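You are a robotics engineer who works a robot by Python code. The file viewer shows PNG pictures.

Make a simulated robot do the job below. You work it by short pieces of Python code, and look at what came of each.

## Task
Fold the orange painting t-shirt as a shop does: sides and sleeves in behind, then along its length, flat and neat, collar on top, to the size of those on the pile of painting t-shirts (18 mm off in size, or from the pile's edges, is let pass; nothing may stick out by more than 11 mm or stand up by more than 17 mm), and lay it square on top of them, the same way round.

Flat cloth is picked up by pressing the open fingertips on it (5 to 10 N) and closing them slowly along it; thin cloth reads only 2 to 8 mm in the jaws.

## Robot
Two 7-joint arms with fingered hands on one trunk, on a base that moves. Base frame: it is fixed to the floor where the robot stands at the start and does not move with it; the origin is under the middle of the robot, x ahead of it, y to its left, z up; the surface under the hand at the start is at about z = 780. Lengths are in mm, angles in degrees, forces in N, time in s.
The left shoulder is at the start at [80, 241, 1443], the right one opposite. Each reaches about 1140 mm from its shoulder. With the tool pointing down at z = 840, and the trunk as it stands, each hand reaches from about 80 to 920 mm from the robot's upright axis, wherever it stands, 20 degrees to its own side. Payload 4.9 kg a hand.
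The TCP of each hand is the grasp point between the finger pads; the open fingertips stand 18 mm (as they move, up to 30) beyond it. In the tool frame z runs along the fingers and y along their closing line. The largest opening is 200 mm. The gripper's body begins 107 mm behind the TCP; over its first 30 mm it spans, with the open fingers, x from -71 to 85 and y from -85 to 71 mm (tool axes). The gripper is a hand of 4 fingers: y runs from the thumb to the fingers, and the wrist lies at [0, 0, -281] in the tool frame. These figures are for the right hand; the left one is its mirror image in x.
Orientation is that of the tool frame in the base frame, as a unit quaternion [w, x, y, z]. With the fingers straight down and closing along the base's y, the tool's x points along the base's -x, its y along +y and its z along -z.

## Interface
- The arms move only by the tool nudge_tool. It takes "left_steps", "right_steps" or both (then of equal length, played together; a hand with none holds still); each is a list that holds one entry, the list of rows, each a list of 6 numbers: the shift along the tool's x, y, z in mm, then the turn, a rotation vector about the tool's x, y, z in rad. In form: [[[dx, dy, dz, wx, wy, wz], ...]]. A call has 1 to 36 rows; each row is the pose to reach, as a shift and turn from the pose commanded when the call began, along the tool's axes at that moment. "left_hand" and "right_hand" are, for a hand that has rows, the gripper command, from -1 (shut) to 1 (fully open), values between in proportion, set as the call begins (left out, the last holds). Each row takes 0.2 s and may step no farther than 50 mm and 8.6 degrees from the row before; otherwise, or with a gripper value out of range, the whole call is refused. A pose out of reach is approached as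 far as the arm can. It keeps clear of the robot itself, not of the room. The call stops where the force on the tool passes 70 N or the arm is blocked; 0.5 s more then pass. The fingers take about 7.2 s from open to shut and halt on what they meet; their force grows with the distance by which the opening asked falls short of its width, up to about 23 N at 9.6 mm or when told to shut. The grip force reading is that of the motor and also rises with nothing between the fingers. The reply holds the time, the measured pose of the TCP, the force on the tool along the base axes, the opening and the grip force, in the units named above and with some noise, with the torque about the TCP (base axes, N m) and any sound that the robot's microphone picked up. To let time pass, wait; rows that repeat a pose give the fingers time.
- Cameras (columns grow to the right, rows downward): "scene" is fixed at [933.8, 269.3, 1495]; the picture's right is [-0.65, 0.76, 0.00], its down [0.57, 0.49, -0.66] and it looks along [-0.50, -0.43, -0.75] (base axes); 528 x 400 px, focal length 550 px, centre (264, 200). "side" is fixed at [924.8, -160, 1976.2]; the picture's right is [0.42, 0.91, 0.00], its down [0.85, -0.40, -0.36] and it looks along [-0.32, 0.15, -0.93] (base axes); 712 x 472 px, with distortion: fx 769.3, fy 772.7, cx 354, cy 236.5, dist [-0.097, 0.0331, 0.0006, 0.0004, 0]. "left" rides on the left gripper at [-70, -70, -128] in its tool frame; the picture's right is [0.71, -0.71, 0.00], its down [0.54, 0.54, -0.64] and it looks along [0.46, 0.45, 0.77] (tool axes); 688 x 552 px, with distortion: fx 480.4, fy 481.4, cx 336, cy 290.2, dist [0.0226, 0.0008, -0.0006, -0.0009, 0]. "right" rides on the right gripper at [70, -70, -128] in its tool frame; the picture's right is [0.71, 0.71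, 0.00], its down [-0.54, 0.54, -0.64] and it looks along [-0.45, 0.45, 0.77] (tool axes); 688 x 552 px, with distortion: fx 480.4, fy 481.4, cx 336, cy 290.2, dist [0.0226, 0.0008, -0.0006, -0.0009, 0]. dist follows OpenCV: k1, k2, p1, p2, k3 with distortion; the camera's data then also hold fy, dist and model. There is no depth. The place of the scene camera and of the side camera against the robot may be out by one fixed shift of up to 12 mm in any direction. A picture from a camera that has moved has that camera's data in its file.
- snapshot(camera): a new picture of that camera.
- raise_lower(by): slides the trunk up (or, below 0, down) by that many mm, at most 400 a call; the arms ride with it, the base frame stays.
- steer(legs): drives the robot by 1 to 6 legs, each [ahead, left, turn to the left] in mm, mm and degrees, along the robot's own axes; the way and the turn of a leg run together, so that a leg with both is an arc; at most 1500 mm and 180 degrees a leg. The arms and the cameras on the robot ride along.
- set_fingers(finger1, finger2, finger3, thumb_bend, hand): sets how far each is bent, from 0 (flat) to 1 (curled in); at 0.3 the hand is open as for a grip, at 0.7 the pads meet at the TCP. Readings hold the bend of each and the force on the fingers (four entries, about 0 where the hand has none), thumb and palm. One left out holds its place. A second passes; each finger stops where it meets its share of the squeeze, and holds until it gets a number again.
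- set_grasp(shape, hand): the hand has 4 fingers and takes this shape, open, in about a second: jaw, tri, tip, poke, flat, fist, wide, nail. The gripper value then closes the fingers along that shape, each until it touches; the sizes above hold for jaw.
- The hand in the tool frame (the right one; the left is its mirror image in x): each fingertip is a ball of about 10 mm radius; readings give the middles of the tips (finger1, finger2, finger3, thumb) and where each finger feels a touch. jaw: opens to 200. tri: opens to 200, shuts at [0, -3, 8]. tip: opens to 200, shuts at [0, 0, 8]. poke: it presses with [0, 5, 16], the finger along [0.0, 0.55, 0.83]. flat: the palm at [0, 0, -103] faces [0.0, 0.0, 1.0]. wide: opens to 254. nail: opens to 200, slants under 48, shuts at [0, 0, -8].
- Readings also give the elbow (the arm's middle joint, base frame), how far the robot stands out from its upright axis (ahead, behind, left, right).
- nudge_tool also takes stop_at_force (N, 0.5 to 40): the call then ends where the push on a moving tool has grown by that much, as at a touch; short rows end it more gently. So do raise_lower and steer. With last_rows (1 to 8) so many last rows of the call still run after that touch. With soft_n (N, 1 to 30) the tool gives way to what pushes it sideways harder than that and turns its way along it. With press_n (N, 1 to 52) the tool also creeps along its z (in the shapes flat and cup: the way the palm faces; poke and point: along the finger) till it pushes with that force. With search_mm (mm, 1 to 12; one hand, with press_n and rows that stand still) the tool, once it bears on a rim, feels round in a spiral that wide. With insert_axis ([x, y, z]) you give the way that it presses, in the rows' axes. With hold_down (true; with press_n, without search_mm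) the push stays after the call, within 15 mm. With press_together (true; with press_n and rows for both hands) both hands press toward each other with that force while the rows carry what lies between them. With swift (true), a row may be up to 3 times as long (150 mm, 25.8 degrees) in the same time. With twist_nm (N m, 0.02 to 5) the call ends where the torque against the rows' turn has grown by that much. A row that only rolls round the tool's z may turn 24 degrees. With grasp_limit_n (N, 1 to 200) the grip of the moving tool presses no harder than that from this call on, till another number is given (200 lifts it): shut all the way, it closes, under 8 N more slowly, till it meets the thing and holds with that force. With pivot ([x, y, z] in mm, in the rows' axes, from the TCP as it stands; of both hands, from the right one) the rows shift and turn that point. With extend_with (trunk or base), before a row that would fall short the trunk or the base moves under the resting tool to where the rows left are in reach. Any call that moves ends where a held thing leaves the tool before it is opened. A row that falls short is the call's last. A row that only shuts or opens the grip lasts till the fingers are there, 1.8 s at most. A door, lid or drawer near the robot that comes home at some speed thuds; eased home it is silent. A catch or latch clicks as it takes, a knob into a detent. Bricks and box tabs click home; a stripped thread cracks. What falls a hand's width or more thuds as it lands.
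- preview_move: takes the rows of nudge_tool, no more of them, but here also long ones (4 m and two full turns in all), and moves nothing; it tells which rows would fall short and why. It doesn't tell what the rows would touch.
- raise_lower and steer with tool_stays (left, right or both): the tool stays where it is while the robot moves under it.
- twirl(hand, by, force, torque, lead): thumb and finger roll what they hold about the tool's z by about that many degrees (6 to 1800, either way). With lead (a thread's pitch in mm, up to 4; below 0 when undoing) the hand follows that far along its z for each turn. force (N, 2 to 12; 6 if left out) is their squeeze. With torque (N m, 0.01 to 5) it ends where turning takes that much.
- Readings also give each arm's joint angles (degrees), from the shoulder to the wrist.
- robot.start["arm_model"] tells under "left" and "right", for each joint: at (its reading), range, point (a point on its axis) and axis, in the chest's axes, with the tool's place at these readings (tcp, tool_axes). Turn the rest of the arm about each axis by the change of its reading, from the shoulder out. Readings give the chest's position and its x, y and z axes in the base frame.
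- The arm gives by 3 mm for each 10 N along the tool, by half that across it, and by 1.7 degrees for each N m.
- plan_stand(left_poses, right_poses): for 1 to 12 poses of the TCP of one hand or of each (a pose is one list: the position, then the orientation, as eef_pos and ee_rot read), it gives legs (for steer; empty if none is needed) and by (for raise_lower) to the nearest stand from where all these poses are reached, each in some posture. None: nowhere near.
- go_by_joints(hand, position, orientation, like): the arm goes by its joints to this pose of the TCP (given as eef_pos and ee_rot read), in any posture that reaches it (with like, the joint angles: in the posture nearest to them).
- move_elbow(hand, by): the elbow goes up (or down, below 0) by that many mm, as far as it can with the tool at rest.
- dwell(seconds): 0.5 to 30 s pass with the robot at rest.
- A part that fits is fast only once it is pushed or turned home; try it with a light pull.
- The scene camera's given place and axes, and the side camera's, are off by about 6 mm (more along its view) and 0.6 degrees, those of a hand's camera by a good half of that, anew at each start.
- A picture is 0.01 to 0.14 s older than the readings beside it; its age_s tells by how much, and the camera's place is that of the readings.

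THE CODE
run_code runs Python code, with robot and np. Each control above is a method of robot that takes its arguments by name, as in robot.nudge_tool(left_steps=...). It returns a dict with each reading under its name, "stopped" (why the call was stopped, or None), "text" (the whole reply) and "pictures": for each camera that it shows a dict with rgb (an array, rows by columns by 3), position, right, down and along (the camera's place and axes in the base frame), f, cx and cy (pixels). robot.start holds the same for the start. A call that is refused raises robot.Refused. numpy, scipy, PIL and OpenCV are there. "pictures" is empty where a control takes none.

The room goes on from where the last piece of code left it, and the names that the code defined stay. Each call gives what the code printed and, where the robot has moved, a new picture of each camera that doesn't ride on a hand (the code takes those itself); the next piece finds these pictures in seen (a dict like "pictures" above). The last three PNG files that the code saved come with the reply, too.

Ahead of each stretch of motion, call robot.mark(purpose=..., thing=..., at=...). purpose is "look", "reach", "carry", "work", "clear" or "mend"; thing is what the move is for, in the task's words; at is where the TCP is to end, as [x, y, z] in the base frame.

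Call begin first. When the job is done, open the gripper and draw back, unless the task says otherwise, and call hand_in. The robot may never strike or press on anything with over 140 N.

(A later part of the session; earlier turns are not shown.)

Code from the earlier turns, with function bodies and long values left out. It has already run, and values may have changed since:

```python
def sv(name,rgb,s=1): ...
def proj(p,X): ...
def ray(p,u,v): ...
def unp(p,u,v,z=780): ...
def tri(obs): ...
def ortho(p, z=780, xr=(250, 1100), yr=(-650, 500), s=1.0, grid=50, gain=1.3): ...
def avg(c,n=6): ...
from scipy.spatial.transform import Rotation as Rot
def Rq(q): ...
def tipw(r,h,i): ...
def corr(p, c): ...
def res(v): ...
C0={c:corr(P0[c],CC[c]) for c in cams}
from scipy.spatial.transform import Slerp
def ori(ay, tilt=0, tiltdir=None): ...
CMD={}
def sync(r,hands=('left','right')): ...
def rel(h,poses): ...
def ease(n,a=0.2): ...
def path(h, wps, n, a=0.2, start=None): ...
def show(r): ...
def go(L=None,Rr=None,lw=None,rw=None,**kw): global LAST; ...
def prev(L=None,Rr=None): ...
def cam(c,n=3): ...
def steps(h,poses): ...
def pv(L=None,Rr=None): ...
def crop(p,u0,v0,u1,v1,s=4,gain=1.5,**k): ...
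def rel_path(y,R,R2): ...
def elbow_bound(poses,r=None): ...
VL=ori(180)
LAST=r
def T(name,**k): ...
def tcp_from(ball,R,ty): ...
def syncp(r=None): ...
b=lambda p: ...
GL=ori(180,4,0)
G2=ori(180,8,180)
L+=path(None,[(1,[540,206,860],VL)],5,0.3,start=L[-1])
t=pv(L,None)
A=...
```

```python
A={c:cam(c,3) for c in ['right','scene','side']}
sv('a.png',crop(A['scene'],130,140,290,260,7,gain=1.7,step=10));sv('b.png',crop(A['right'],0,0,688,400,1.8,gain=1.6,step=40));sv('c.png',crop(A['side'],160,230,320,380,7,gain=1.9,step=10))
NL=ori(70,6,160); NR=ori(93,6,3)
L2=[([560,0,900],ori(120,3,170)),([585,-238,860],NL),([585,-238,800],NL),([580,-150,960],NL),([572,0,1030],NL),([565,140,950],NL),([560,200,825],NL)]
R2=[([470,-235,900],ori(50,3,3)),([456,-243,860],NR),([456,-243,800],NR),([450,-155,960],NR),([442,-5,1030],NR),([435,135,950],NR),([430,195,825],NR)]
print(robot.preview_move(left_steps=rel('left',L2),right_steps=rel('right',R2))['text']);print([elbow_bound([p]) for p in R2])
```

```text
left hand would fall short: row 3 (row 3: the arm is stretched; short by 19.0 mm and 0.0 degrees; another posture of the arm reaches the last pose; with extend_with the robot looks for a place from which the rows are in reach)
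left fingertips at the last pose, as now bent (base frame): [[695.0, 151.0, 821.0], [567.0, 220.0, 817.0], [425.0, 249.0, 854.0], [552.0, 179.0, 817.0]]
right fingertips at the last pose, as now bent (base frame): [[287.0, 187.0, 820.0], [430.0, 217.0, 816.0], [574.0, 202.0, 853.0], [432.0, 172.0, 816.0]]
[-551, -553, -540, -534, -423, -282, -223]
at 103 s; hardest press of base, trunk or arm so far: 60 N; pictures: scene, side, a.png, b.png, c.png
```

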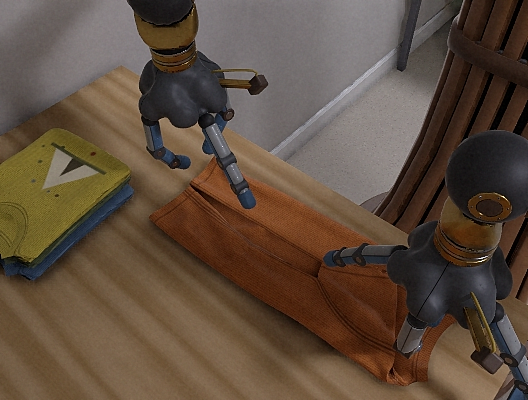

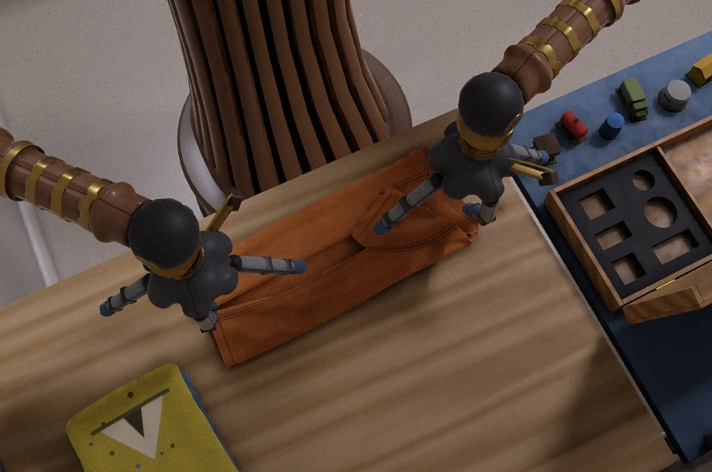

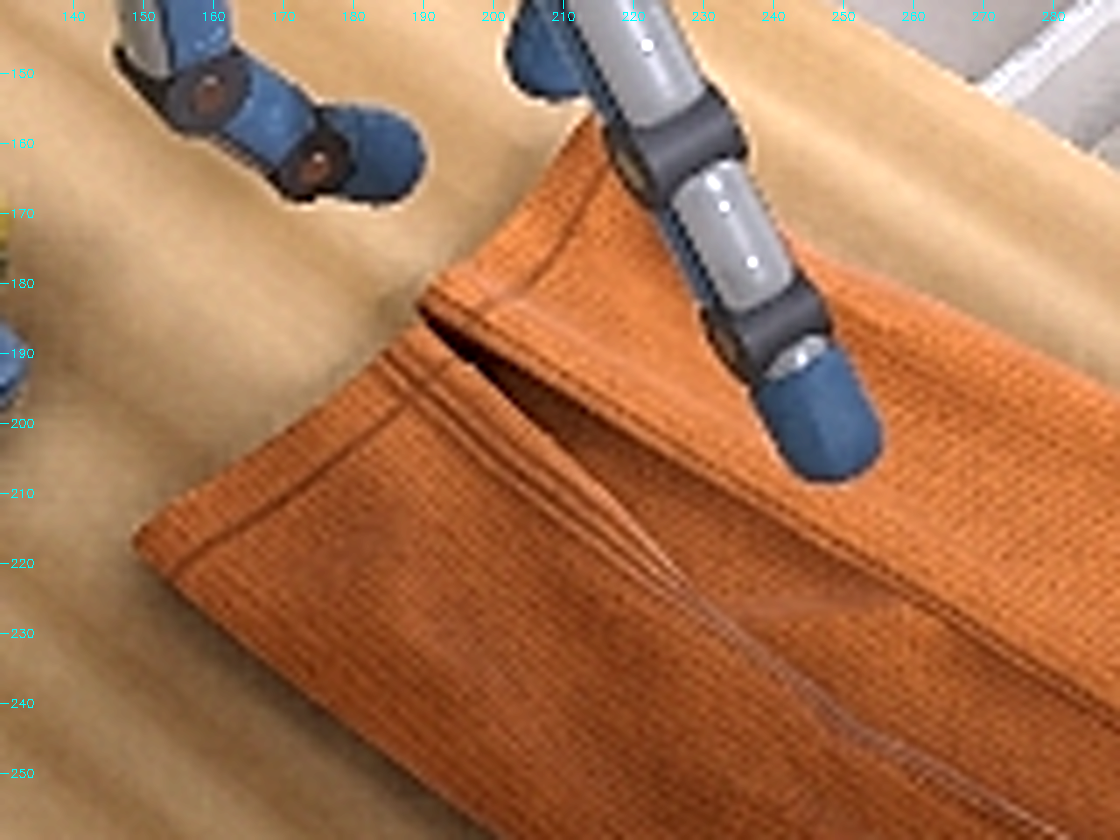

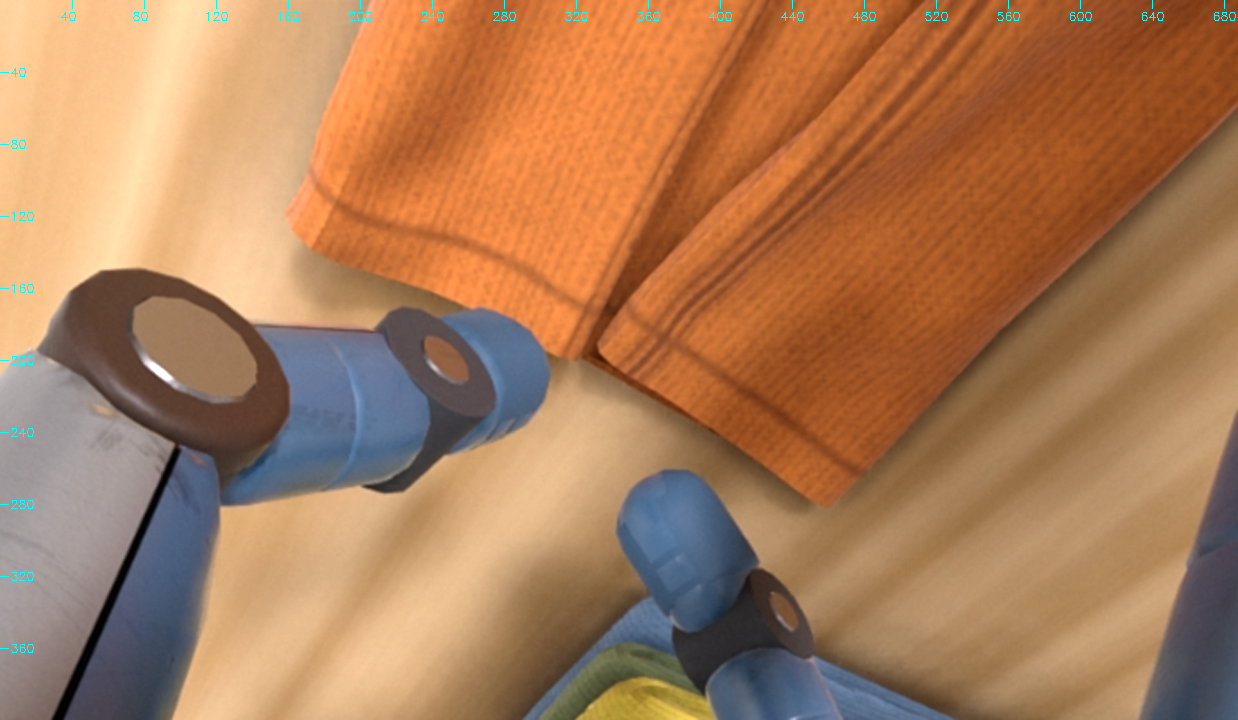

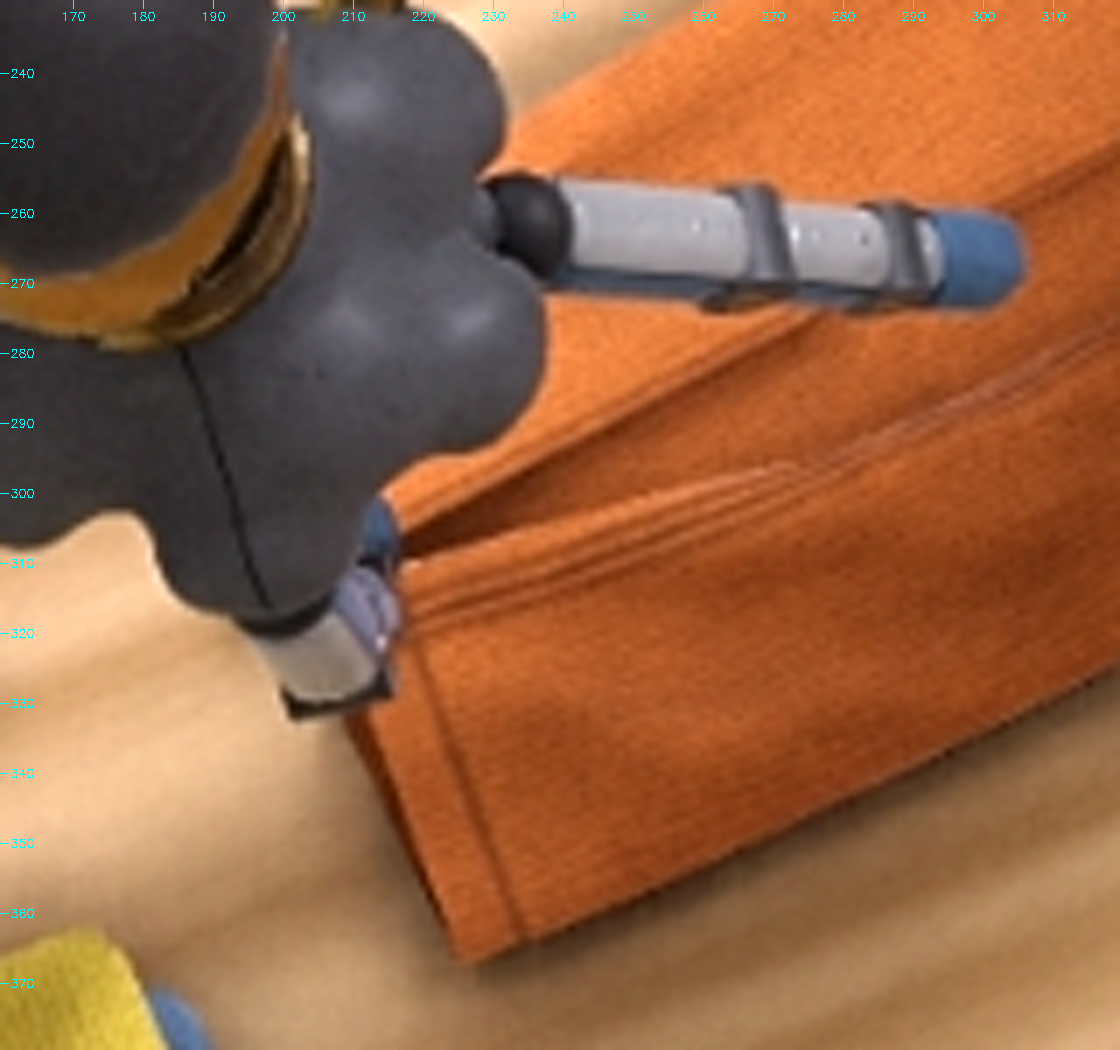

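```python
T('far corner',right=(461,281),scene=(148.5,217),side=(226.5,367.5))
T('flap1 inner',right=(317,200),scene=(189.5,183))
T('flap2 seam',right=(354,212),scene=(185,190))
T('near corner',right=(159,119),scene=(215,155))
AM=robot.start['arm_model']
def fk(h,q,cp,cax):
    m=AM[h];R=np.eye(3);t=np.zeros(3);pts=[];axs=[]
    for i in range(7):
        p=np.array(m['point'][i]);a=np.array(m['axis'][i]);a/=np.linalg.norm(a)
        pts.append(R@p+t);axs.append(R@a)
        Ri=Rot.from_rotvec(a*np.radians(q[i]-m['at'][i])).as_matrix()
        t=t+R@(p-Ri@p);R=R@Ri
    C=np.array(cax).T
    TA=np.array(m['tool_axes']).T
    return cp+C@(R@np.array(m['tcp'])+t),C@R@TA,np.array(pts)@C.T+cp,np.array(axs)@C.T
def ik_path(h,q,poses,cp,cax,start=None):
    q=np.array(q,float);out=[];cp=np.array(cp,float)
    p0,R0,_,_=fk(h,q,cp,cax)
    for p1,R1 in poses:
        n=max(1,int(np.linalg.norm(np.array(p1)-p0)/15));sl=Slerp([0,1],Rot.from_matrix([R0,R1]))
        for k in range(1,n+1):
            pt=p0+(np.array(p1)-p0)*k/n;Rt=sl(k/n).as_matrix()
            for it in range(4):
                p,R,pts,axs=fk(h,q,cp,cax)
                e=np.r_[(pt-p)/300,Rot.from_matrix(Rt@R.T).as_rotvec()]
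                J=np.vstack([np.cross(axs,p-pts).T/300,axs.T])
                q+=np.degrees(J.T@np.linalg.solve(J@J.T+1e-4*np.eye(6),e))
        p,R,pts,axs=fk(h,q,cp,cax);out.append((np.round(q),np.round(pts[3]),round(float(np.linalg.norm(p-p1)))))
        p0,R0=np.array(p1,float),R1
    return out
p,R,pts,_=fk('right',LAST['right_joint angles'],np.array(LAST['chest position']),LAST['chest axes']);print(p,pts[3],LAST['right_elbow'])
# check against a logged move
print(ik_path('right',[34.2,68.2,-60.6,88.2,53.7,-104.5,38.4],[([625,-222,982],ori(0,15,0)),([419,-222,808],ori(0,13,0))],[6,0,1443],np.eye(3)))
NL=ori(70,3,160); NR=ori(93,11,3)
R2=[([470,-235,890],ori(50,5,3)),([460,-243,860],NR),([460,-243,800],NR),([454,-155,960],NR),([446,-5,1030],NR),([439,135,950],NR),([434,195,825],NR)]
L2=[([560,0,900],ori(120,3,170)),([585,-238,860],NL),([585,-238,800],NL),([580,-150,960],NL),([572,0,1030],NL),([565,140,950],NL),([560,200,825],NL)]
cp=np.array(LAST['chest position'])-[0,0,70]
for o in ik_path('right',LAST['right_joint angles'],[CMD['right']]+R2,cp,LAST['chest axes']): print(o)
for o in ik_path('left',LAST['left_joint angles'],[CMD['left']]+L2,cp,LAST['chest axes']): print(o)
```

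```text
far corner [ 617.2 -244.2  793.7] [[-1.4, 2.3], [0.2, 0.7], [0.2, -0.5]]
flap1 inner [ 522.5 -244.   799.2] [[-0.4, 1.2], [0.3, 0.2]]
flap2 seam [ 540.3 -237.1  801.8] [[-0.0, -0.2], [-0.1, -0.0]]
near corner [ 443.9 -254.3  799.1] [[-0.4, 9.6], [2.1, 1.0]]
[ 516.29811375 -220.9390611   886.75855254] [ 195.3997165  -463.46885849 1152.44681837] [196.0, -463.0, 1153.0]
[(array([  61.,   42.,  -86.,  119.,   36., -103.,   43.]), array([ 263., -485., 1115.]), 0), (array([  97.,   43., -137.,  128.,   18.,  -84.,   50.]), array([  75., -527., 1098.]), 0)]
(array([  75.,   53.,  -96.,  119.,   58., -104.,   55.]), array([ 213., -474., 1103.]), 0)
(array([  84.,   66., -111.,  132.,   55.,  -88.,    2.]), array([ 162., -539., 1181.]), 0)
(array([  84.,   75., -122.,  133.,   48.,  -73.,  -34.]), array([ 159., -562., 1238.]), 0)
(array([  84.,   71., -127.,  128.,   42.,  -69.,  -35.]), array([ 157., -551., 1205.]), 0)
(array([  74.,   74., -109.,  143.,   55.,  -88.,  -21.]), array([ 239., -540., 1241.]), 0)
(array([  46.,   72.,  -95.,  144.,   64., -103.,    2.]), array([ 405., -416., 1230.]), 0)
(array([  25.,   65., -100.,  130.,   54., -101.,   11.]), array([ 462., -273., 1178.]), 0)
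(array([  18.,   58., -108.,  116.,   43.,  -92.,   11.]), array([ 446., -217., 1125.]), 0)
(array([  46.,   61., -102.,  115., -122.,   92.,   72.]), array([ 378.,  588., 1147.]), 0)
(array([  14.,   69.,  -95.,   97., -108.,   88.,   24.]), array([ 494.,  403., 1212.]), 0)
(array([ -23.,   72.,  -91.,   50., -101.,   80.,  -36.]), array([ 453.,  134., 1235.]), 0)
(array([ -27.,   68.,  -91.,   41., -102.,   75.,  -40.]), array([ 430.,  114., 1208.]), 0)
(array([  -7.,   77.,  -90.,   77., -100.,   88.,  -27.]), array([ 507.,  249., 1274.]), 0)
(array([ 14.,  80., -89., 100., -97.,  94., -24.]), array([ 518.,  404., 1300.]), 0)
(array([  32.,   76.,  -98.,  111., -103.,   89.,  -30.]), array([ 468.,  534., 1259.]), 0)
(array([  39.,   69., -109.,  107., -113.,   81.,  -37.]), array([ 425.,  570., 1203.]), 0)
at 103 s; hardest press of base, trunk or arm so far: 60 N; pictures: none, as the robot has not moved
```

```python
robot.mark(purpose='reach',thing='orange painting t-shirt (hem corners)',at=[585,-238,800])
r=robot.set_fingers(hand='left',finger1=0.0,finger3=1.0,finger2=0.625,thumb_bend=0.625)
r=robot.set_fingers(hand='right',finger1=0.0,finger3=1.0,finger2=0.625,thumb_bend=0.625)
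r=robot.steer(legs=[[0,0,-20]],tool_stays='right');LAST=r;show(r);sync(r)
print([l for l in r['text'].split('\n') if 'robot x' in l or 'stands' in l or 'leant' in l or 'bend' in l or 'tips' in l])
R2=[([470,-235,890],ori(50,5,3)),([460,-243,860],NR),([460,-243,800],NR),([454,-155,960],NR),([446,-5,1030],NR),([439,135,950],NR),([434,195,825],NR)]
L2=[([570,-100,885],ori(120,3,170)),([585,-238,860],NL),([585,-238,800],NL),([580,-150,960],NL),([572,0,1030],NL),([565,140,950],NL),([560,200,825],NL)]
print(pv(L2,R2),[elbow_bound([p]) for p in R2])
for o in ik_path('right',LAST['right_joint angles'],R2,LAST['chest position'],LAST['chest axes']): print(o)
```

```text
t 109.6 stopped None chest [6.2, 97.9, 1444.5]
left [543.7, 15.5, 860.3] z [ 0.  0. -1.] ay 159.9 F [-2.4, -0.3, 1.4] w 132.3 gf 0.0 ff [0.0, 0.0, 0.1, 0.1, 0.0, 0.0] tips [0.7, 30.7, 8.4] [-0.2, -30.3, 7.6] q [46.2, 57.3, -107.9, 110.0, -126.9, 86.7, 70.0] el [506.0, 427.0, 1192.0]
right [520.3, -221.7, 885.0] z [-0.07  0.02 -1.  ] ay -12.1 F [0.7, -0.6, -1.0] w 132.3 gf 0.0 ff [0.0, 0.0, 0.0, 0.0, 0.0, 0.0] tips [-0.5, 29.6, 8.1] [0.1, -30.6, 8.0] q [43.8, 51.0, -93.0, 100.9, 54.2, -96.8, 49.0] el [183.0, -446.0, 1161.0]
['left_bend: [0.0, 0.62, 1.0, 0.62]', 'left_fingertips: [[-143.1, 0.5, -10.8], [0.7, 30.7, 8.4], [-26.7, -0.1, -56.2], [-0.2, -30.3, 7.6]]', 'right_bend: [0.0, 0.62, 0.92, 0.62]', 'right_fingertips: [[143.4, 0.4, -11.0], [-0.5, 29.6, 8.1], [27.3, 0.3, -36.5], [0.1, -30.6, 8.0]]', 'robot x, y, heading: [4.3, 101.5, -20.3]', 'stands out: [680.0, 300.0, 560.0, 540.0]']
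every row is in reach [-535, -543, -529, -523, -420, -284, -218]
(array([  53.,   62., -109.,  115.,   53.,  -82.,   -2.]), array([ 142., -514., 1222.]), 0)
(array([  54.,   70., -121.,  116.,   48.,  -67.,  -37.]), array([ 145., -538., 1270.]), 0)
(array([  53.,   66., -124.,  110.,   44.,  -63.,  -38.]), array([ 144., -523., 1238.]), 0)
(array([  46.,   71., -111.,  127.,   52.,  -81.,  -26.]), array([ 201., -518., 1285.]), 0)
(array([  24.,   69., -100.,  129.,   57.,  -94.,   -9.]), array([ 319., -415., 1279.]), 0)
(array([   5.,   62., -101.,  115.,   49.,  -92.,   -1.]), array([ 365., -282., 1227.]), 0)
(array([  -4.,   55., -105.,   99.,   41.,  -83.,   -2.]), array([ 348., -214., 1176.]), 0)
at 110 s; hardest press of base, trunk or arm so far: 60 N; pictures: scene, side
```

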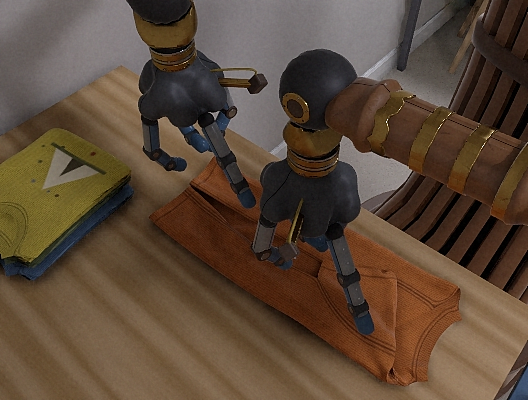

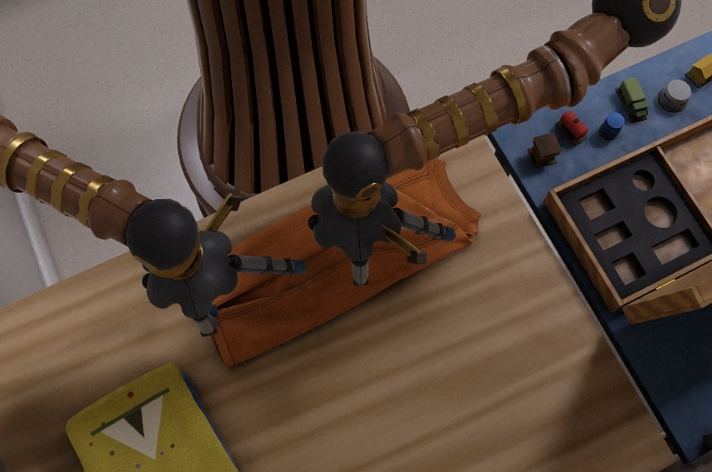

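```python
NL=ori(67,3,157); NR=ori(93,9,3)
L=path('left',[(0.5,[580,-80,878],ori(115,2,170)),(1,[592,-205,868],ori(75,3,160))],18,0.25)
Rr=path('right',[(0.5,[475,-212,880],ori(45,3,3)),(1,[462,-215,866],ori(88,8,3))],18,0.25)
t=pv(L,Rr);print(t,steps('left',L),steps('right',Rr),elbow_bound(Rr))
if 'every row' in t:
    r=go(L,Rr);print([l for l in r['text'].split('\n') if 'stands' in l or 'leant' in l or 'bend' in l or 'touch' in l])
    A={c:cam(c,1) for c in ['left','right']}
    sv('l.png',crop(A['left'],0,0,688,552,1.3,gain=1.5,step=40));sv('r.png',crop(A['right'],0,0,688,552,1.3,gain=1.5,step=40))
```

```text
every row is in reach (17.4, 6.0) (7.3, 7.7) -529
t 113.9 stopped None chest [6.4, 96.0, 1444.1]
left [591.8, -205.7, 868.1] z [-0.05  0.01 -1.  ] ay 75.1 F [-1.1, -0.1, -0.3] w 132.3 gf 0.2 ff [0.0, 0.0, 0.0, 0.0, 0.0, 0.0] tips [0.7, 30.7, 8.4] [-0.2, -30.3, 7.6] q [9.9, 68.7, -101.0, 75.0, -105.8, 75.3, -16.1] el [558.0, 187.0, 1275.0]
right [461.4, -215.9, 866.1] z [ 0.14  0.01 -0.99] ay 87.8 F [1.1, -1.3, 0.3] w 131.6 gf 0.0 ff [0.0, 0.1, 0.0, 0.0, 0.1, 0.0] tips [-0.5, 29.6, 8.1] [0.1, -27.5, 6.4] q [50.1, 68.4, -118.1, 116.8, 50.3, -72.3, -29.8] el [167.0, -525.0, 1262.1]
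['left_bend: [0.0, 0.62, 1.0, 0.62]', 'right_bend: [0.0, 0.62, 1.0, 0.63]', 'stands out: [820.0, 300.0, 350.0, 610.0]']
at 114 s; hardest press of base, trunk or arm so far: 60 N; pictures: scene, side, l.png, r.png
```

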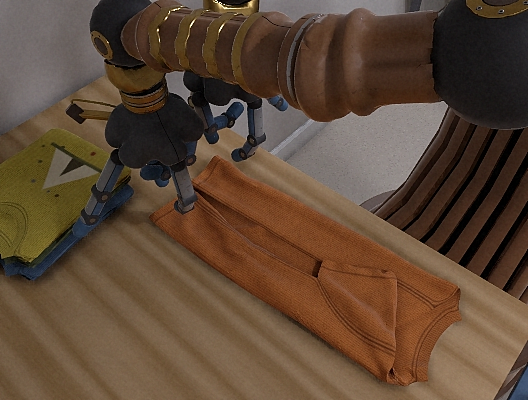

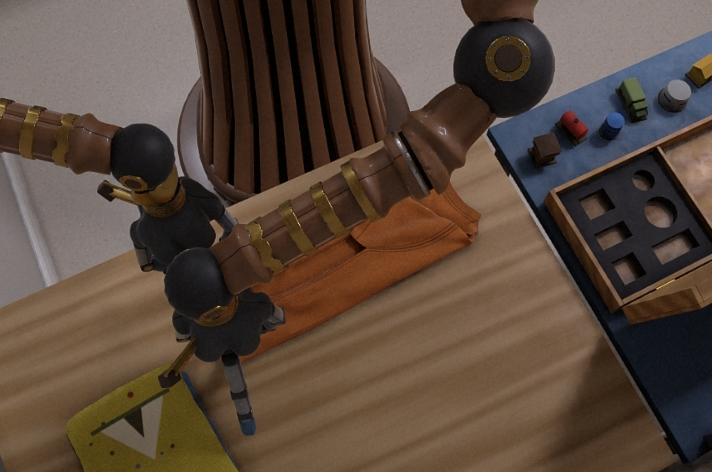

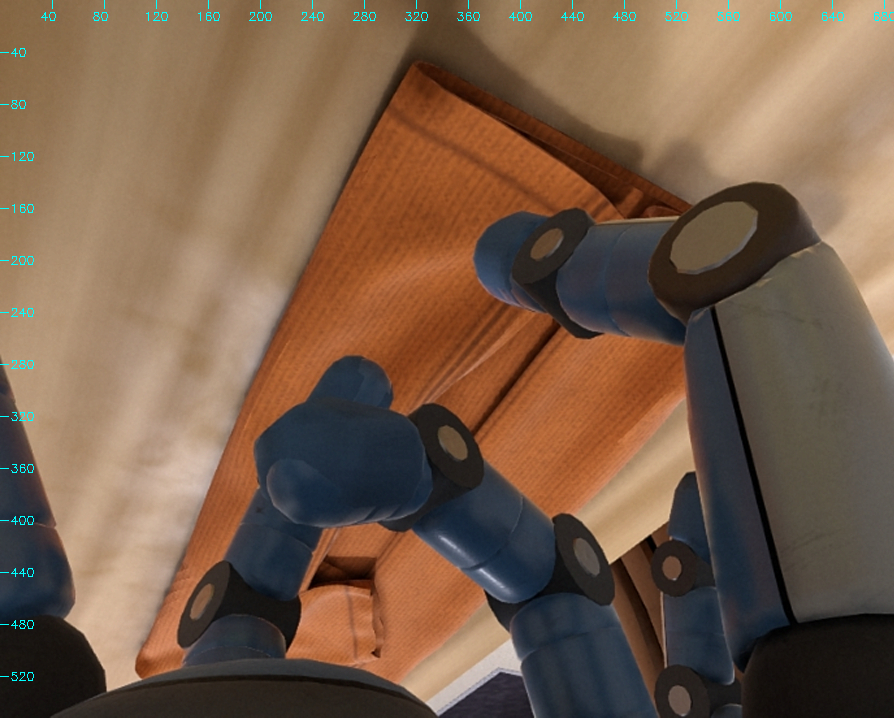

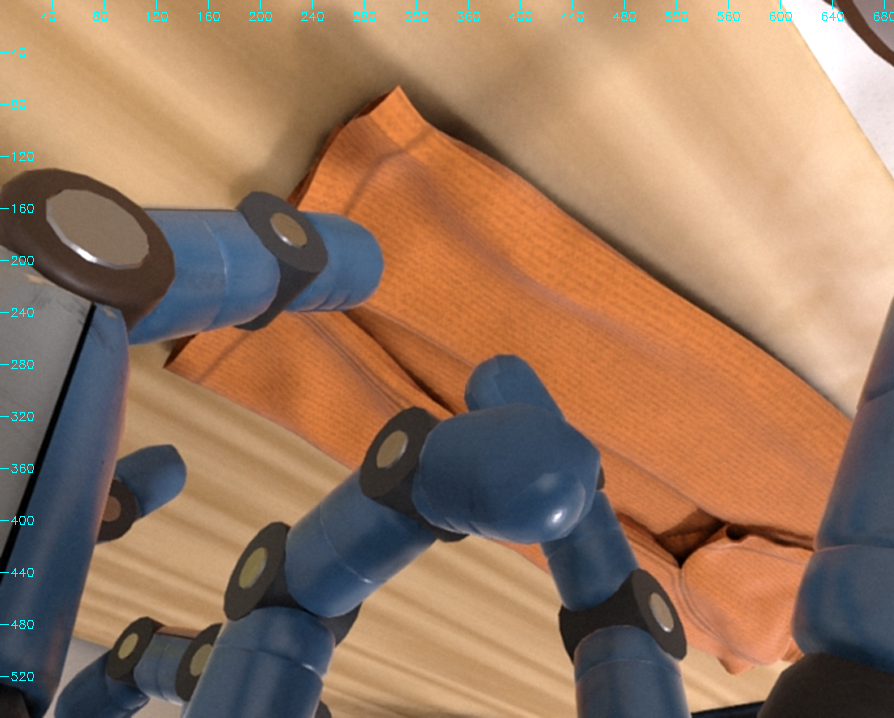

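```python
syncp()
L=path('left',[(0.6,[586,-236,838],NL),(1,[586,-239,806],NL)],8,0.3)
Rr=path('right',[(0.6,[467,-242,835],NR),(1,[468,-247,806],NR)],8,0.3)
t=pv(L,Rr);print(t,elbow_bound(Rr))
if 'every row' in t:
    r=go(L,Rr);print([l for l in r['text'].split('\n') if 'leant' in l or 'touch' in l])
    if not r['stopped'] and max(r['left_finger forces'])<1:
        r=go([CMD['left']]*8,[CMD['right']]*8,press_n=6);print([l for l in r['text'].split('\n') if 'leant' in l or 'touch' in l])
    A={c:cam(c,1) for c in ['left','right']}
    sv('l.png',crop(A['left'],0,0,688,552,1.3,gain=1.5,step=40));sv('r.png',crop(A['right'],0,0,688,552,1.3,gain=1.5,step=40))
```

```text
every row is in reach -534
t 115.9 stopped None chest [4.3, 96.7, 1445.1]
left [587.1, -241.6, 811.4] z [ 0.01 -0.02 -1.  ] ay 67.3 F [-4.2, 0.0, 12.9] w 149.4 gf 5.2 ff [11.0, 0.0, 0.0, 0.1, 0.1, 0.1] tips [0.7, 30.7, 8.4] [0.3, -25.8, 6.1] q [3.6, 65.0, -101.8, 66.0, -110.1, 69.0, -24.1] el [532.0, 147.0, 1248.0]
right [467.6, -246.7, 805.9] z [ 0.16  0.01 -0.99] ay 92.8 F [-1.9, -1.6, 2.5] w 131.6 gf 0.2 ff [0.0, 0.0, 0.1, 0.0, 0.0, 0.0] tips [-0.5, 29.6, 8.1] [0.1, -27.5, 6.4] q [50.9, 67.1, -123.1, 109.2, 47.5, -63.8, -38.0] el [158.0, -523.0, 1250.0]
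['left_touch: [[-160.9, -5.1, -22.0], -, -, -]']
at 116 s; hardest press of base, trunk or arm so far: 60 N; pictures: scene, side, l.png, r.png
```

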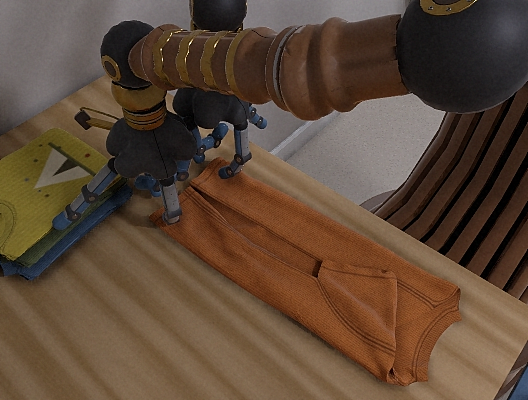

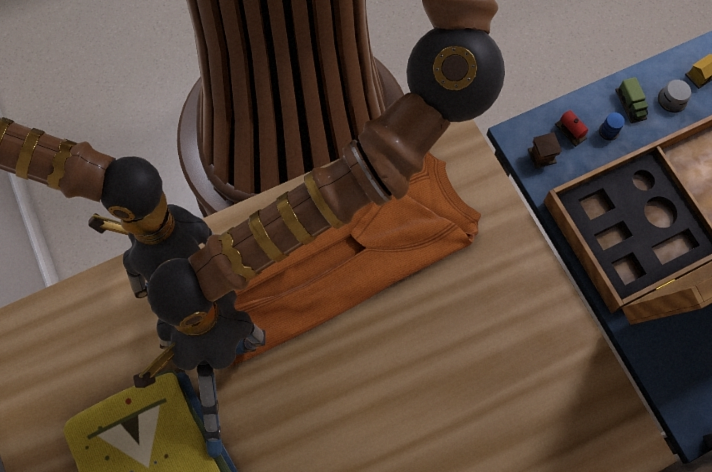

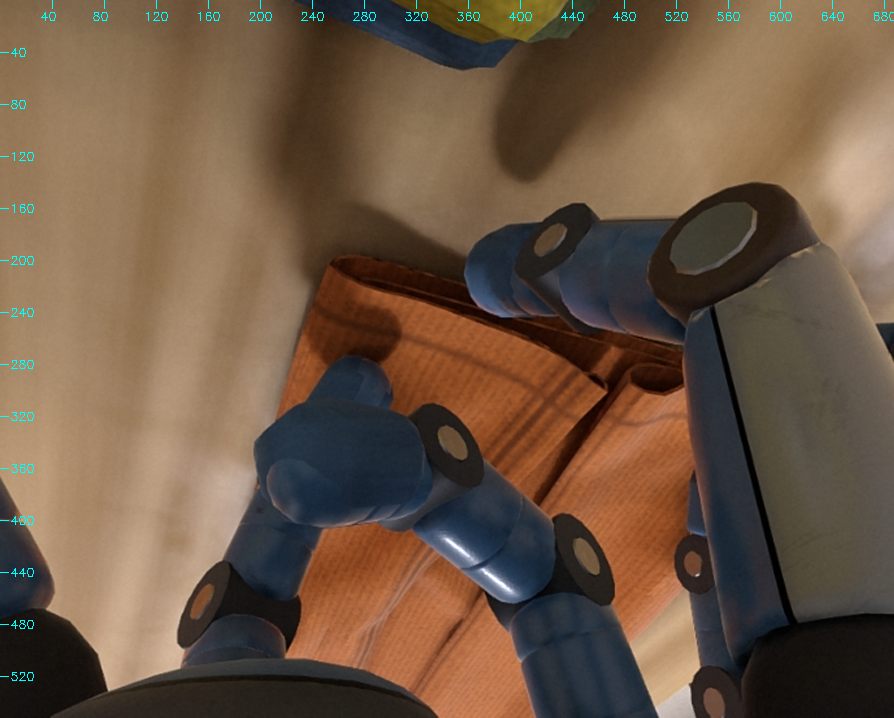

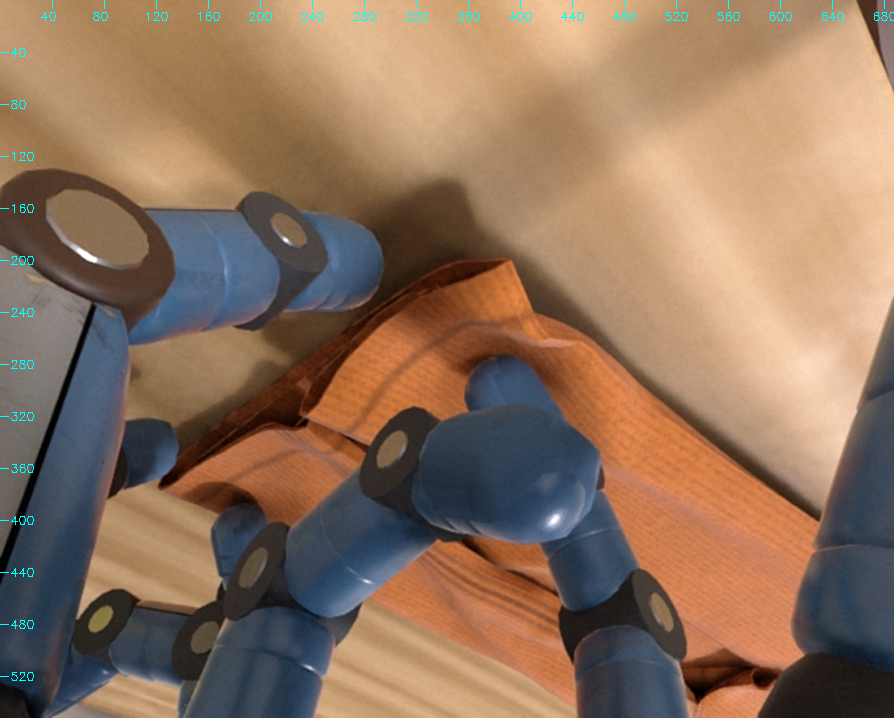

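```python
robot.mark(purpose='mend',thing='left spare finger off the pile',at=[586,-238,850])
CMD['left']=(np.array([586,-239,806.]),NL)
L=path('left',[(1,[586,-238,848],NL)],5,0.3)
r=go(L,None);print([l for l in r['text'].split('\n') if 'leant' in l or 'touch' in l or 'tips' in l])
A={c:cam(c,3) for c in ['scene','side','left']}
sv('a.png',np.hstack([crop(A['scene'],0,100,200,300,3.5),crop(C0['scene'],0,100,200,300,3.5)]));sv('b.png',np.hstack([crop(A['side'],40,330,280,472,3),crop(C0['side'],40,330,280,472,3)]))
```

```text
t 117.5 stopped None chest [6.1, 95.6, 1444.9]
left [585.4, -238.4, 848.0] z [-0.05  0.02 -1.  ] ay 66.9 F [0.0, -1.6, -0.8] w 134.4 gf 0.1 ff [0.0, 0.0, 0.0, 0.0, 0.1, 0.0] tips [0.7, 30.7, 8.4] [0.3, -25.8, 6.1] q [4.3, 67.3, -99.9, 67.5, -105.4, 73.9, -25.9] el [541.0, 149.0, 1266.0]
right [468.3, -246.9, 806.0] z [ 0.16  0.01 -0.99] ay 92.8 F [-1.8, -1.6, 2.5] w 131.6 gf 0.0 ff [0.0, 0.0, 0.1, 0.0, 0.0, 0.0] tips [-0.5, 29.6, 8.1] [0.1, -27.5, 6.4] q [51.0, 67.1, -123.1, 109.5, 47.4, -63.9, -37.8] el [158.0, -524.0, 1251.0]
['left_fingertips: [[-146.0, 0.4, -14.0], [0.7, 30.7, 8.4], [-26.7, -0.1, -56.2], [0.3, -25.8, 6.1]]', 'right_fingertips: [[143.4, 0.4, -11.0], [-0.5, 29.6, 8.1], [26.2, 0.3, -56.9], [0.1, -27.5, 6.4]]']
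at 117 s; hardest press of base, trunk or arm so far: 60 N; pictures: scene, side, a.png, b.png
```

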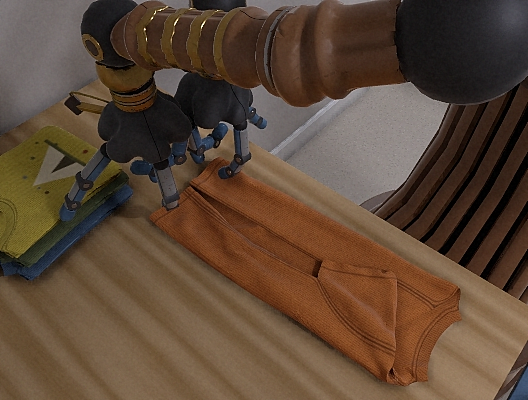

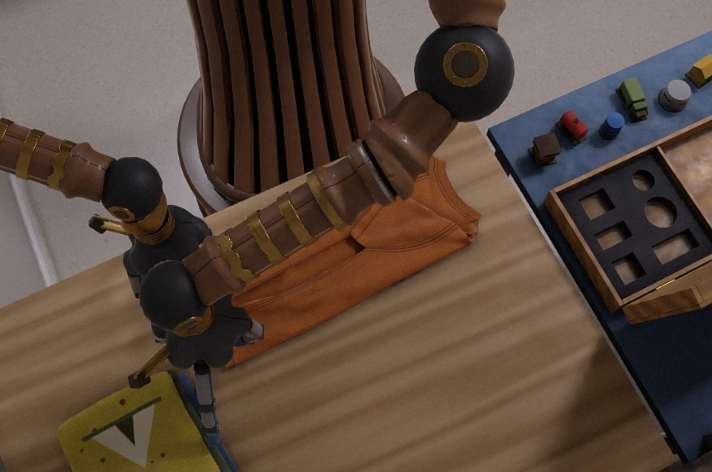

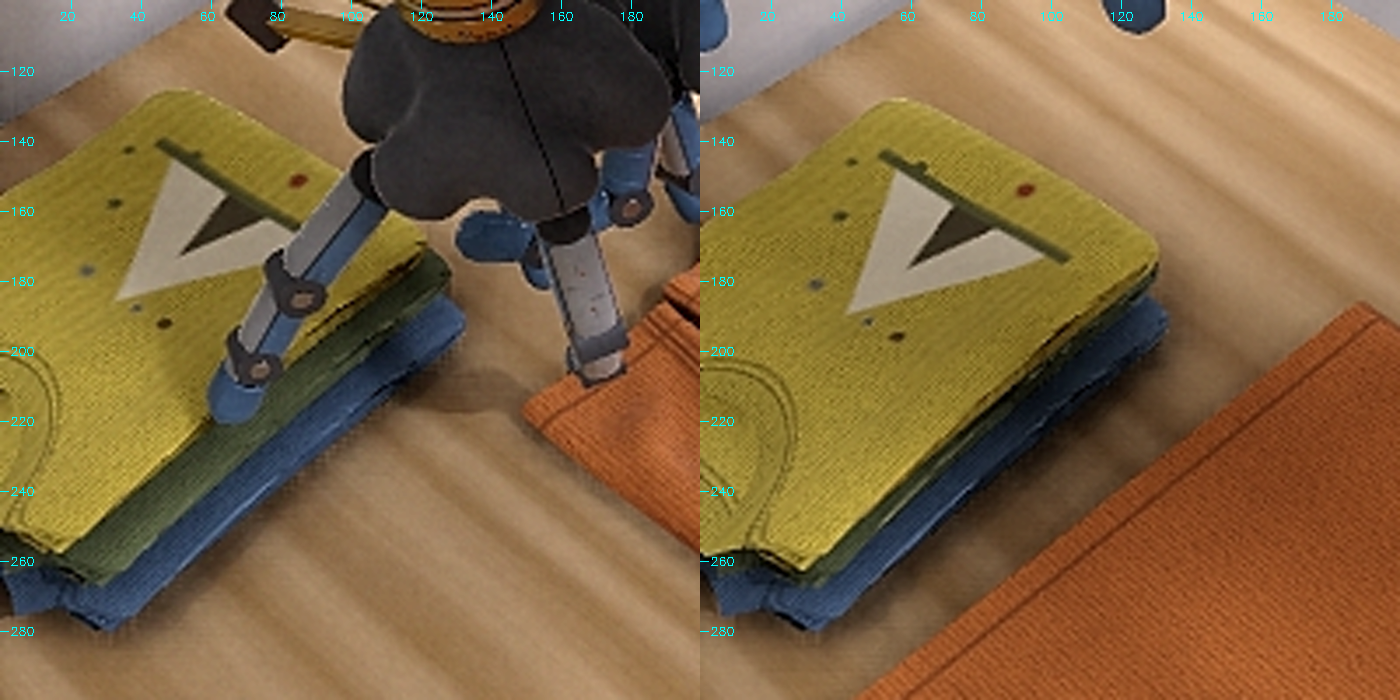

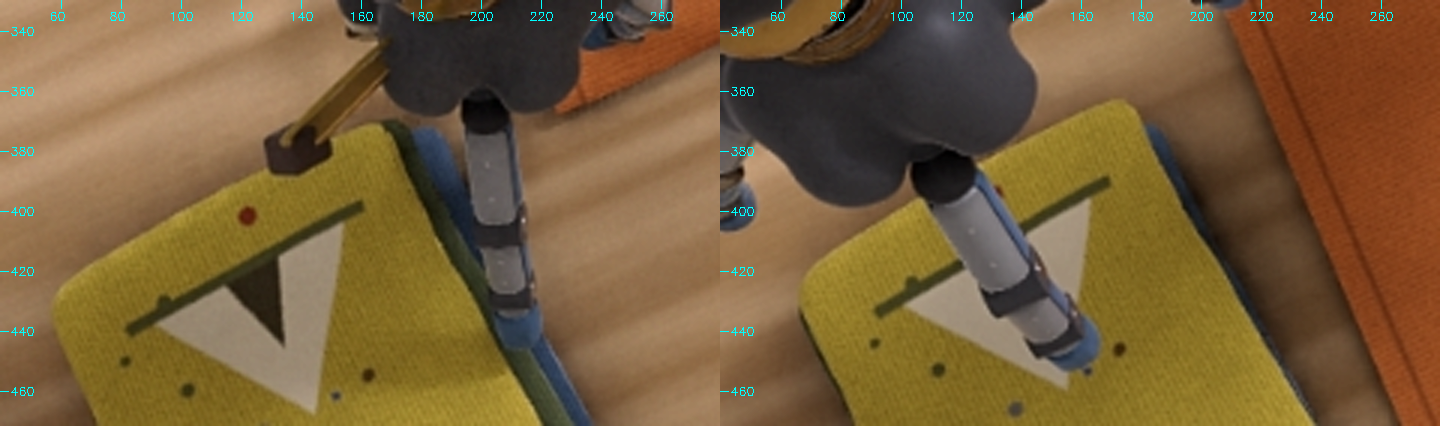

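```python
robot.mark(purpose='reach',thing='orange painting t-shirt (far hem corner)',at=[586,-238,800])
NL=ori(82,2,172)
L=path('left',[(0.5,[587,-237,840],NL),(1,[587,-238,806],NL)],8,0.3)
r=go(L,None,stop_at_force=8);print([l for l in r['text'].split('\n') if 'leant' in l or 'touch' in l])
if not r['stopped'] and max(r['left_finger forces'])<1:
    r=go([CMD['left']]*8,[CMD['right']]*8,press_n=6);print([l for l in r['text'].split('\n') if 'leant' in l or 'touch' in l])
A={c:cam(c,1) for c in ['left','right']}
sv('l.png',crop(A['left'],0,0,688,552,1.3,gain=1.5,step=40));sv('r.png',crop(A['right'],0,0,688,552,1.3,gain=1.5,step=40))
```

```text
t 120.1 stopped None chest [6.1, 95.4, 1444.9]
left [586.1, -238.4, 806.0] z [-0.04  0.   -1.  ] ay 82.0 F [-0.1, -0.1, 0.6] w 127.0 gf 0.1 ff [0.0, 0.1, 0.0, 0.0, 0.0, 0.1] tips [0.7, 30.7, 8.4] [0.3, -25.8, 6.1] q [3.2, 64.0, -100.2, 63.6, -108.0, 70.3, -12.4] el [528.0, 145.0, 1243.0]
right [468.3, -246.9, 805.8] z [ 0.16  0.01 -0.99] ay 92.8 F [-1.9, -1.7, 2.5] w 131.6 gf 0.0 ff [0.1, 0.0, 0.0, 0.0, 0.0, 0.0] tips [-0.5, 29.6, 8.1] [0.1, -27.5, 6.4] q [50.9, 67.1, -123.1, 109.5, 47.4, -63.9, -37.8] el [158.0, -524.0, 1250.0]
[]
t 122.0 stopped None chest [5.6, 96.0, 1445.0]
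left [587.1, -238.1, 800.8] z [-0.03  0.01 -1.  ] ay 82.1 F [0.4, 0.4, 5.5] w 127.0 gf 0.1 ff [0.0, 0.0, 0.0, 0.0, 0.0, 0.1] tips [-0.1, 29.0, 7.4] [0.3, -25.8, 6.1] q [2.5, 63.8, -100.2, 62.2, -107.9, 70.2, -13.0] el [525.0, 141.0, 1241.0]
right [468.7, -247.0, 802.5] z [ 0.16  0.01 -0.99] ay 92.8 F [-2.0, -1.4, 3.7] w 131.6 gf 0.0 ff [0.0, 0.1, 0.0, 0.1, 0.0, 0.0] tips [-0.5, 29.6, 8.1] [0.1, -27.5, 6.4] q [50.9, 66.9, -123.2, 108.9, 47.4, -63.5, -38.1] el [158.0, -523.0, 1249.0]
[]
at 122 s; hardest press of base, trunk or arm so far: 60 N; pictures: scene, side, l.png, r.png
```

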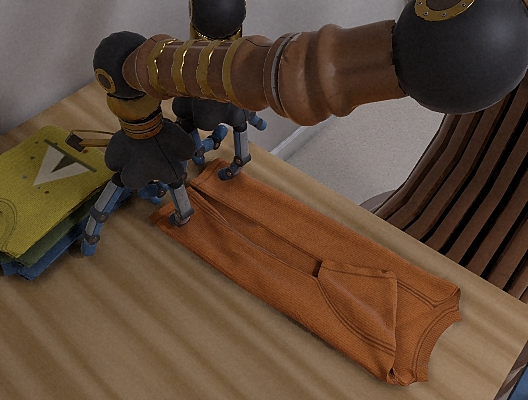

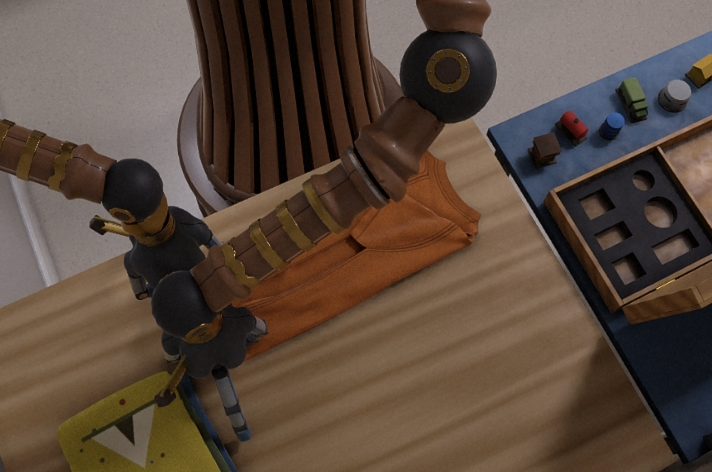

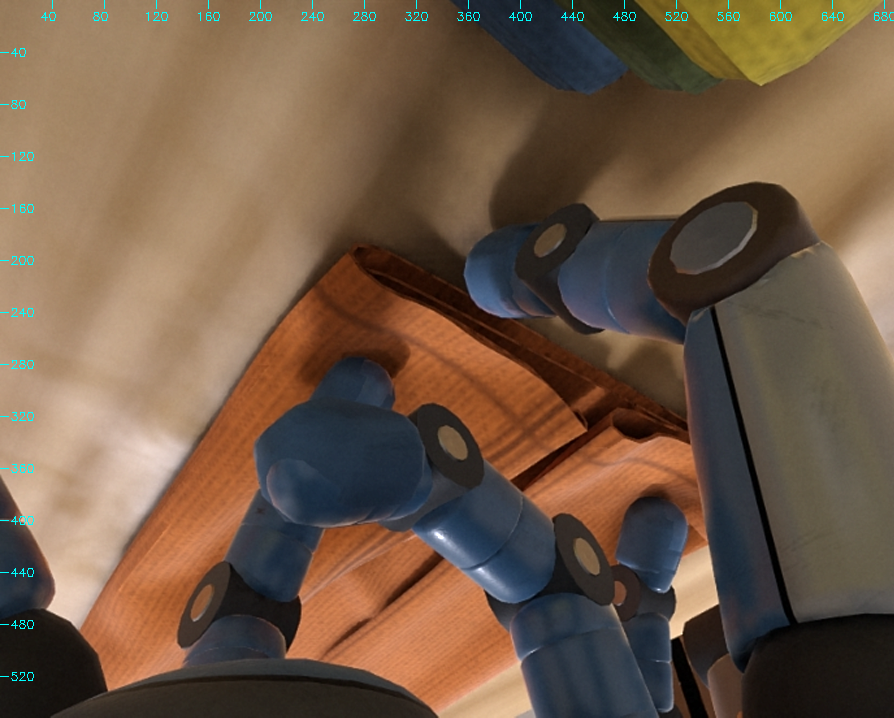

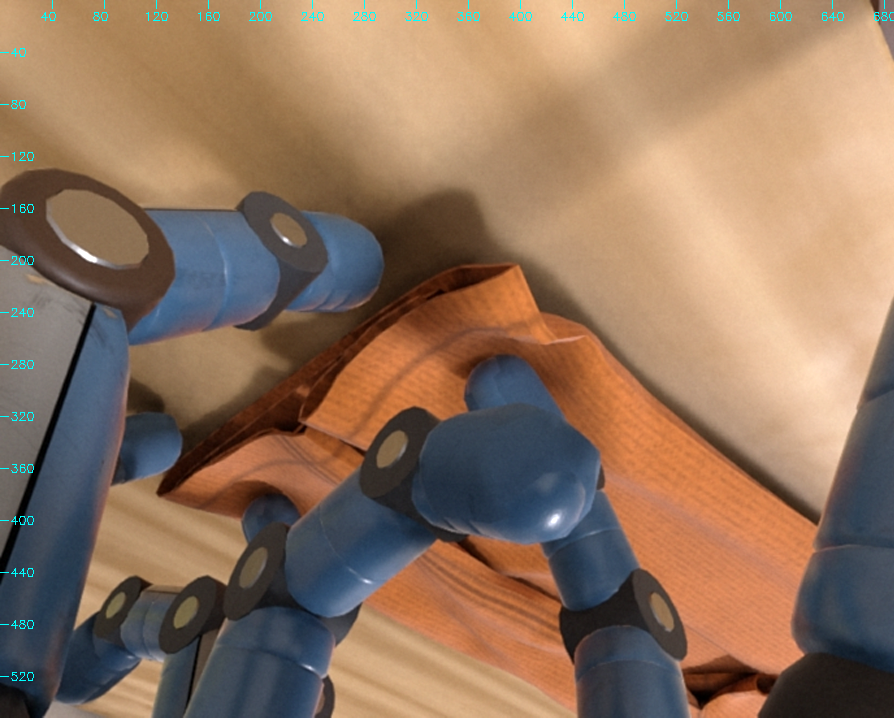

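```python
robot.mark(purpose='work',thing='orange painting t-shirt (pinch the hem corners)',at=[468,-247,800])
r=go(None,[(CMD['right'][0]+[0,0,-3],NR)]*2)
r=robot.set_fingers(hand='left',finger2=0.705,thumb_bend=0.705)
r=robot.set_fingers(hand='right',finger2=0.705,thumb_bend=0.705);LAST=r;show(r)
print([l for l in r['text'].split('\n') if 'bend' in l or 'touch' in l])
A={c:cam(c,2) for c in ['left','right']}
sv('l.png',crop(A['left'],140,100,560,440,2.4,gain=1.7,step=40));sv('r.png',crop(A['right'],120,100,540,440,2.4,gain=1.7,step=40))
```

```text
t 122.6 stopped None chest [5.2, 96.4, 1445.0]
left [587.1, -238.1, 800.8] z [-0.03  0.01 -1.  ] ay 82.1 F [0.4, 0.5, 5.8] w 127.0 gf 0.0 ff [0.0, 0.0, 0.0, 0.0, 0.0, 0.0] tips [-0.1, 29.0, 7.4] [0.3, -25.8, 6.1] q [2.4, 63.7, -100.2, 62.1, -107.9, 70.1, -13.0] el [525.0, 141.0, 1241.0]
right [468.6, -246.1, 800.9] z [ 0.16  0.01 -0.99] ay 92.8 F [-1.4, -0.5, 7.2] w 131.6 gf 0.0 ff [0.0, 0.0, 0.0, 0.0, 0.1, 0.0] tips [0.3, 29.2, 6.8] [0.1, -27.5, 6.4] q [50.9, 66.7, -123.3, 108.7, 47.5, -63.2, -38.3] el [158.0, -522.1, 1248.0]
t 125.2 stopped None chest [4.8, 96.6, 1444.9]
left [587.2, -238.2, 802.0] z [-0.03  0.01 -1.  ] ay 82.1 F [0.1, 0.2, 7.1] w 125.3 gf 0.0 ff [0.0, 0.1, 0.0, 0.0, 0.0, 0.0] tips [0.7, 12.1, 9.2] [-0.3, -9.0, 6.9] q [2.5, 63.8, -100.1, 62.2, -107.8, 70.2, -13.0] el [525.0, 141.0, 1241.0]
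right [468.7, -246.0, 801.8] z [ 0.16  0.01 -0.99] ay 92.9 F [1.1, -0.2, 6.1] w 129.5 gf 0.0 ff [0.0, 0.0, 0.0, 0.0, 0.1, 0.1] tips [-0.1, 14.5, 7.9] [0.2, -6.7, 6.3] q [50.8, 66.8, -123.2, 108.8, 47.3, -63.4, -38.2] el [159.0, -522.0, 1248.0]
['left_bend: [0.1, 0.69, 1.0, 0.7]', 'right_bend: [0.0, 0.69, 1.0, 0.74]']
at 125 s; hardest press of base, trunk or arm so far: 60 N; pictures: scene, side, l.png, r.png
```

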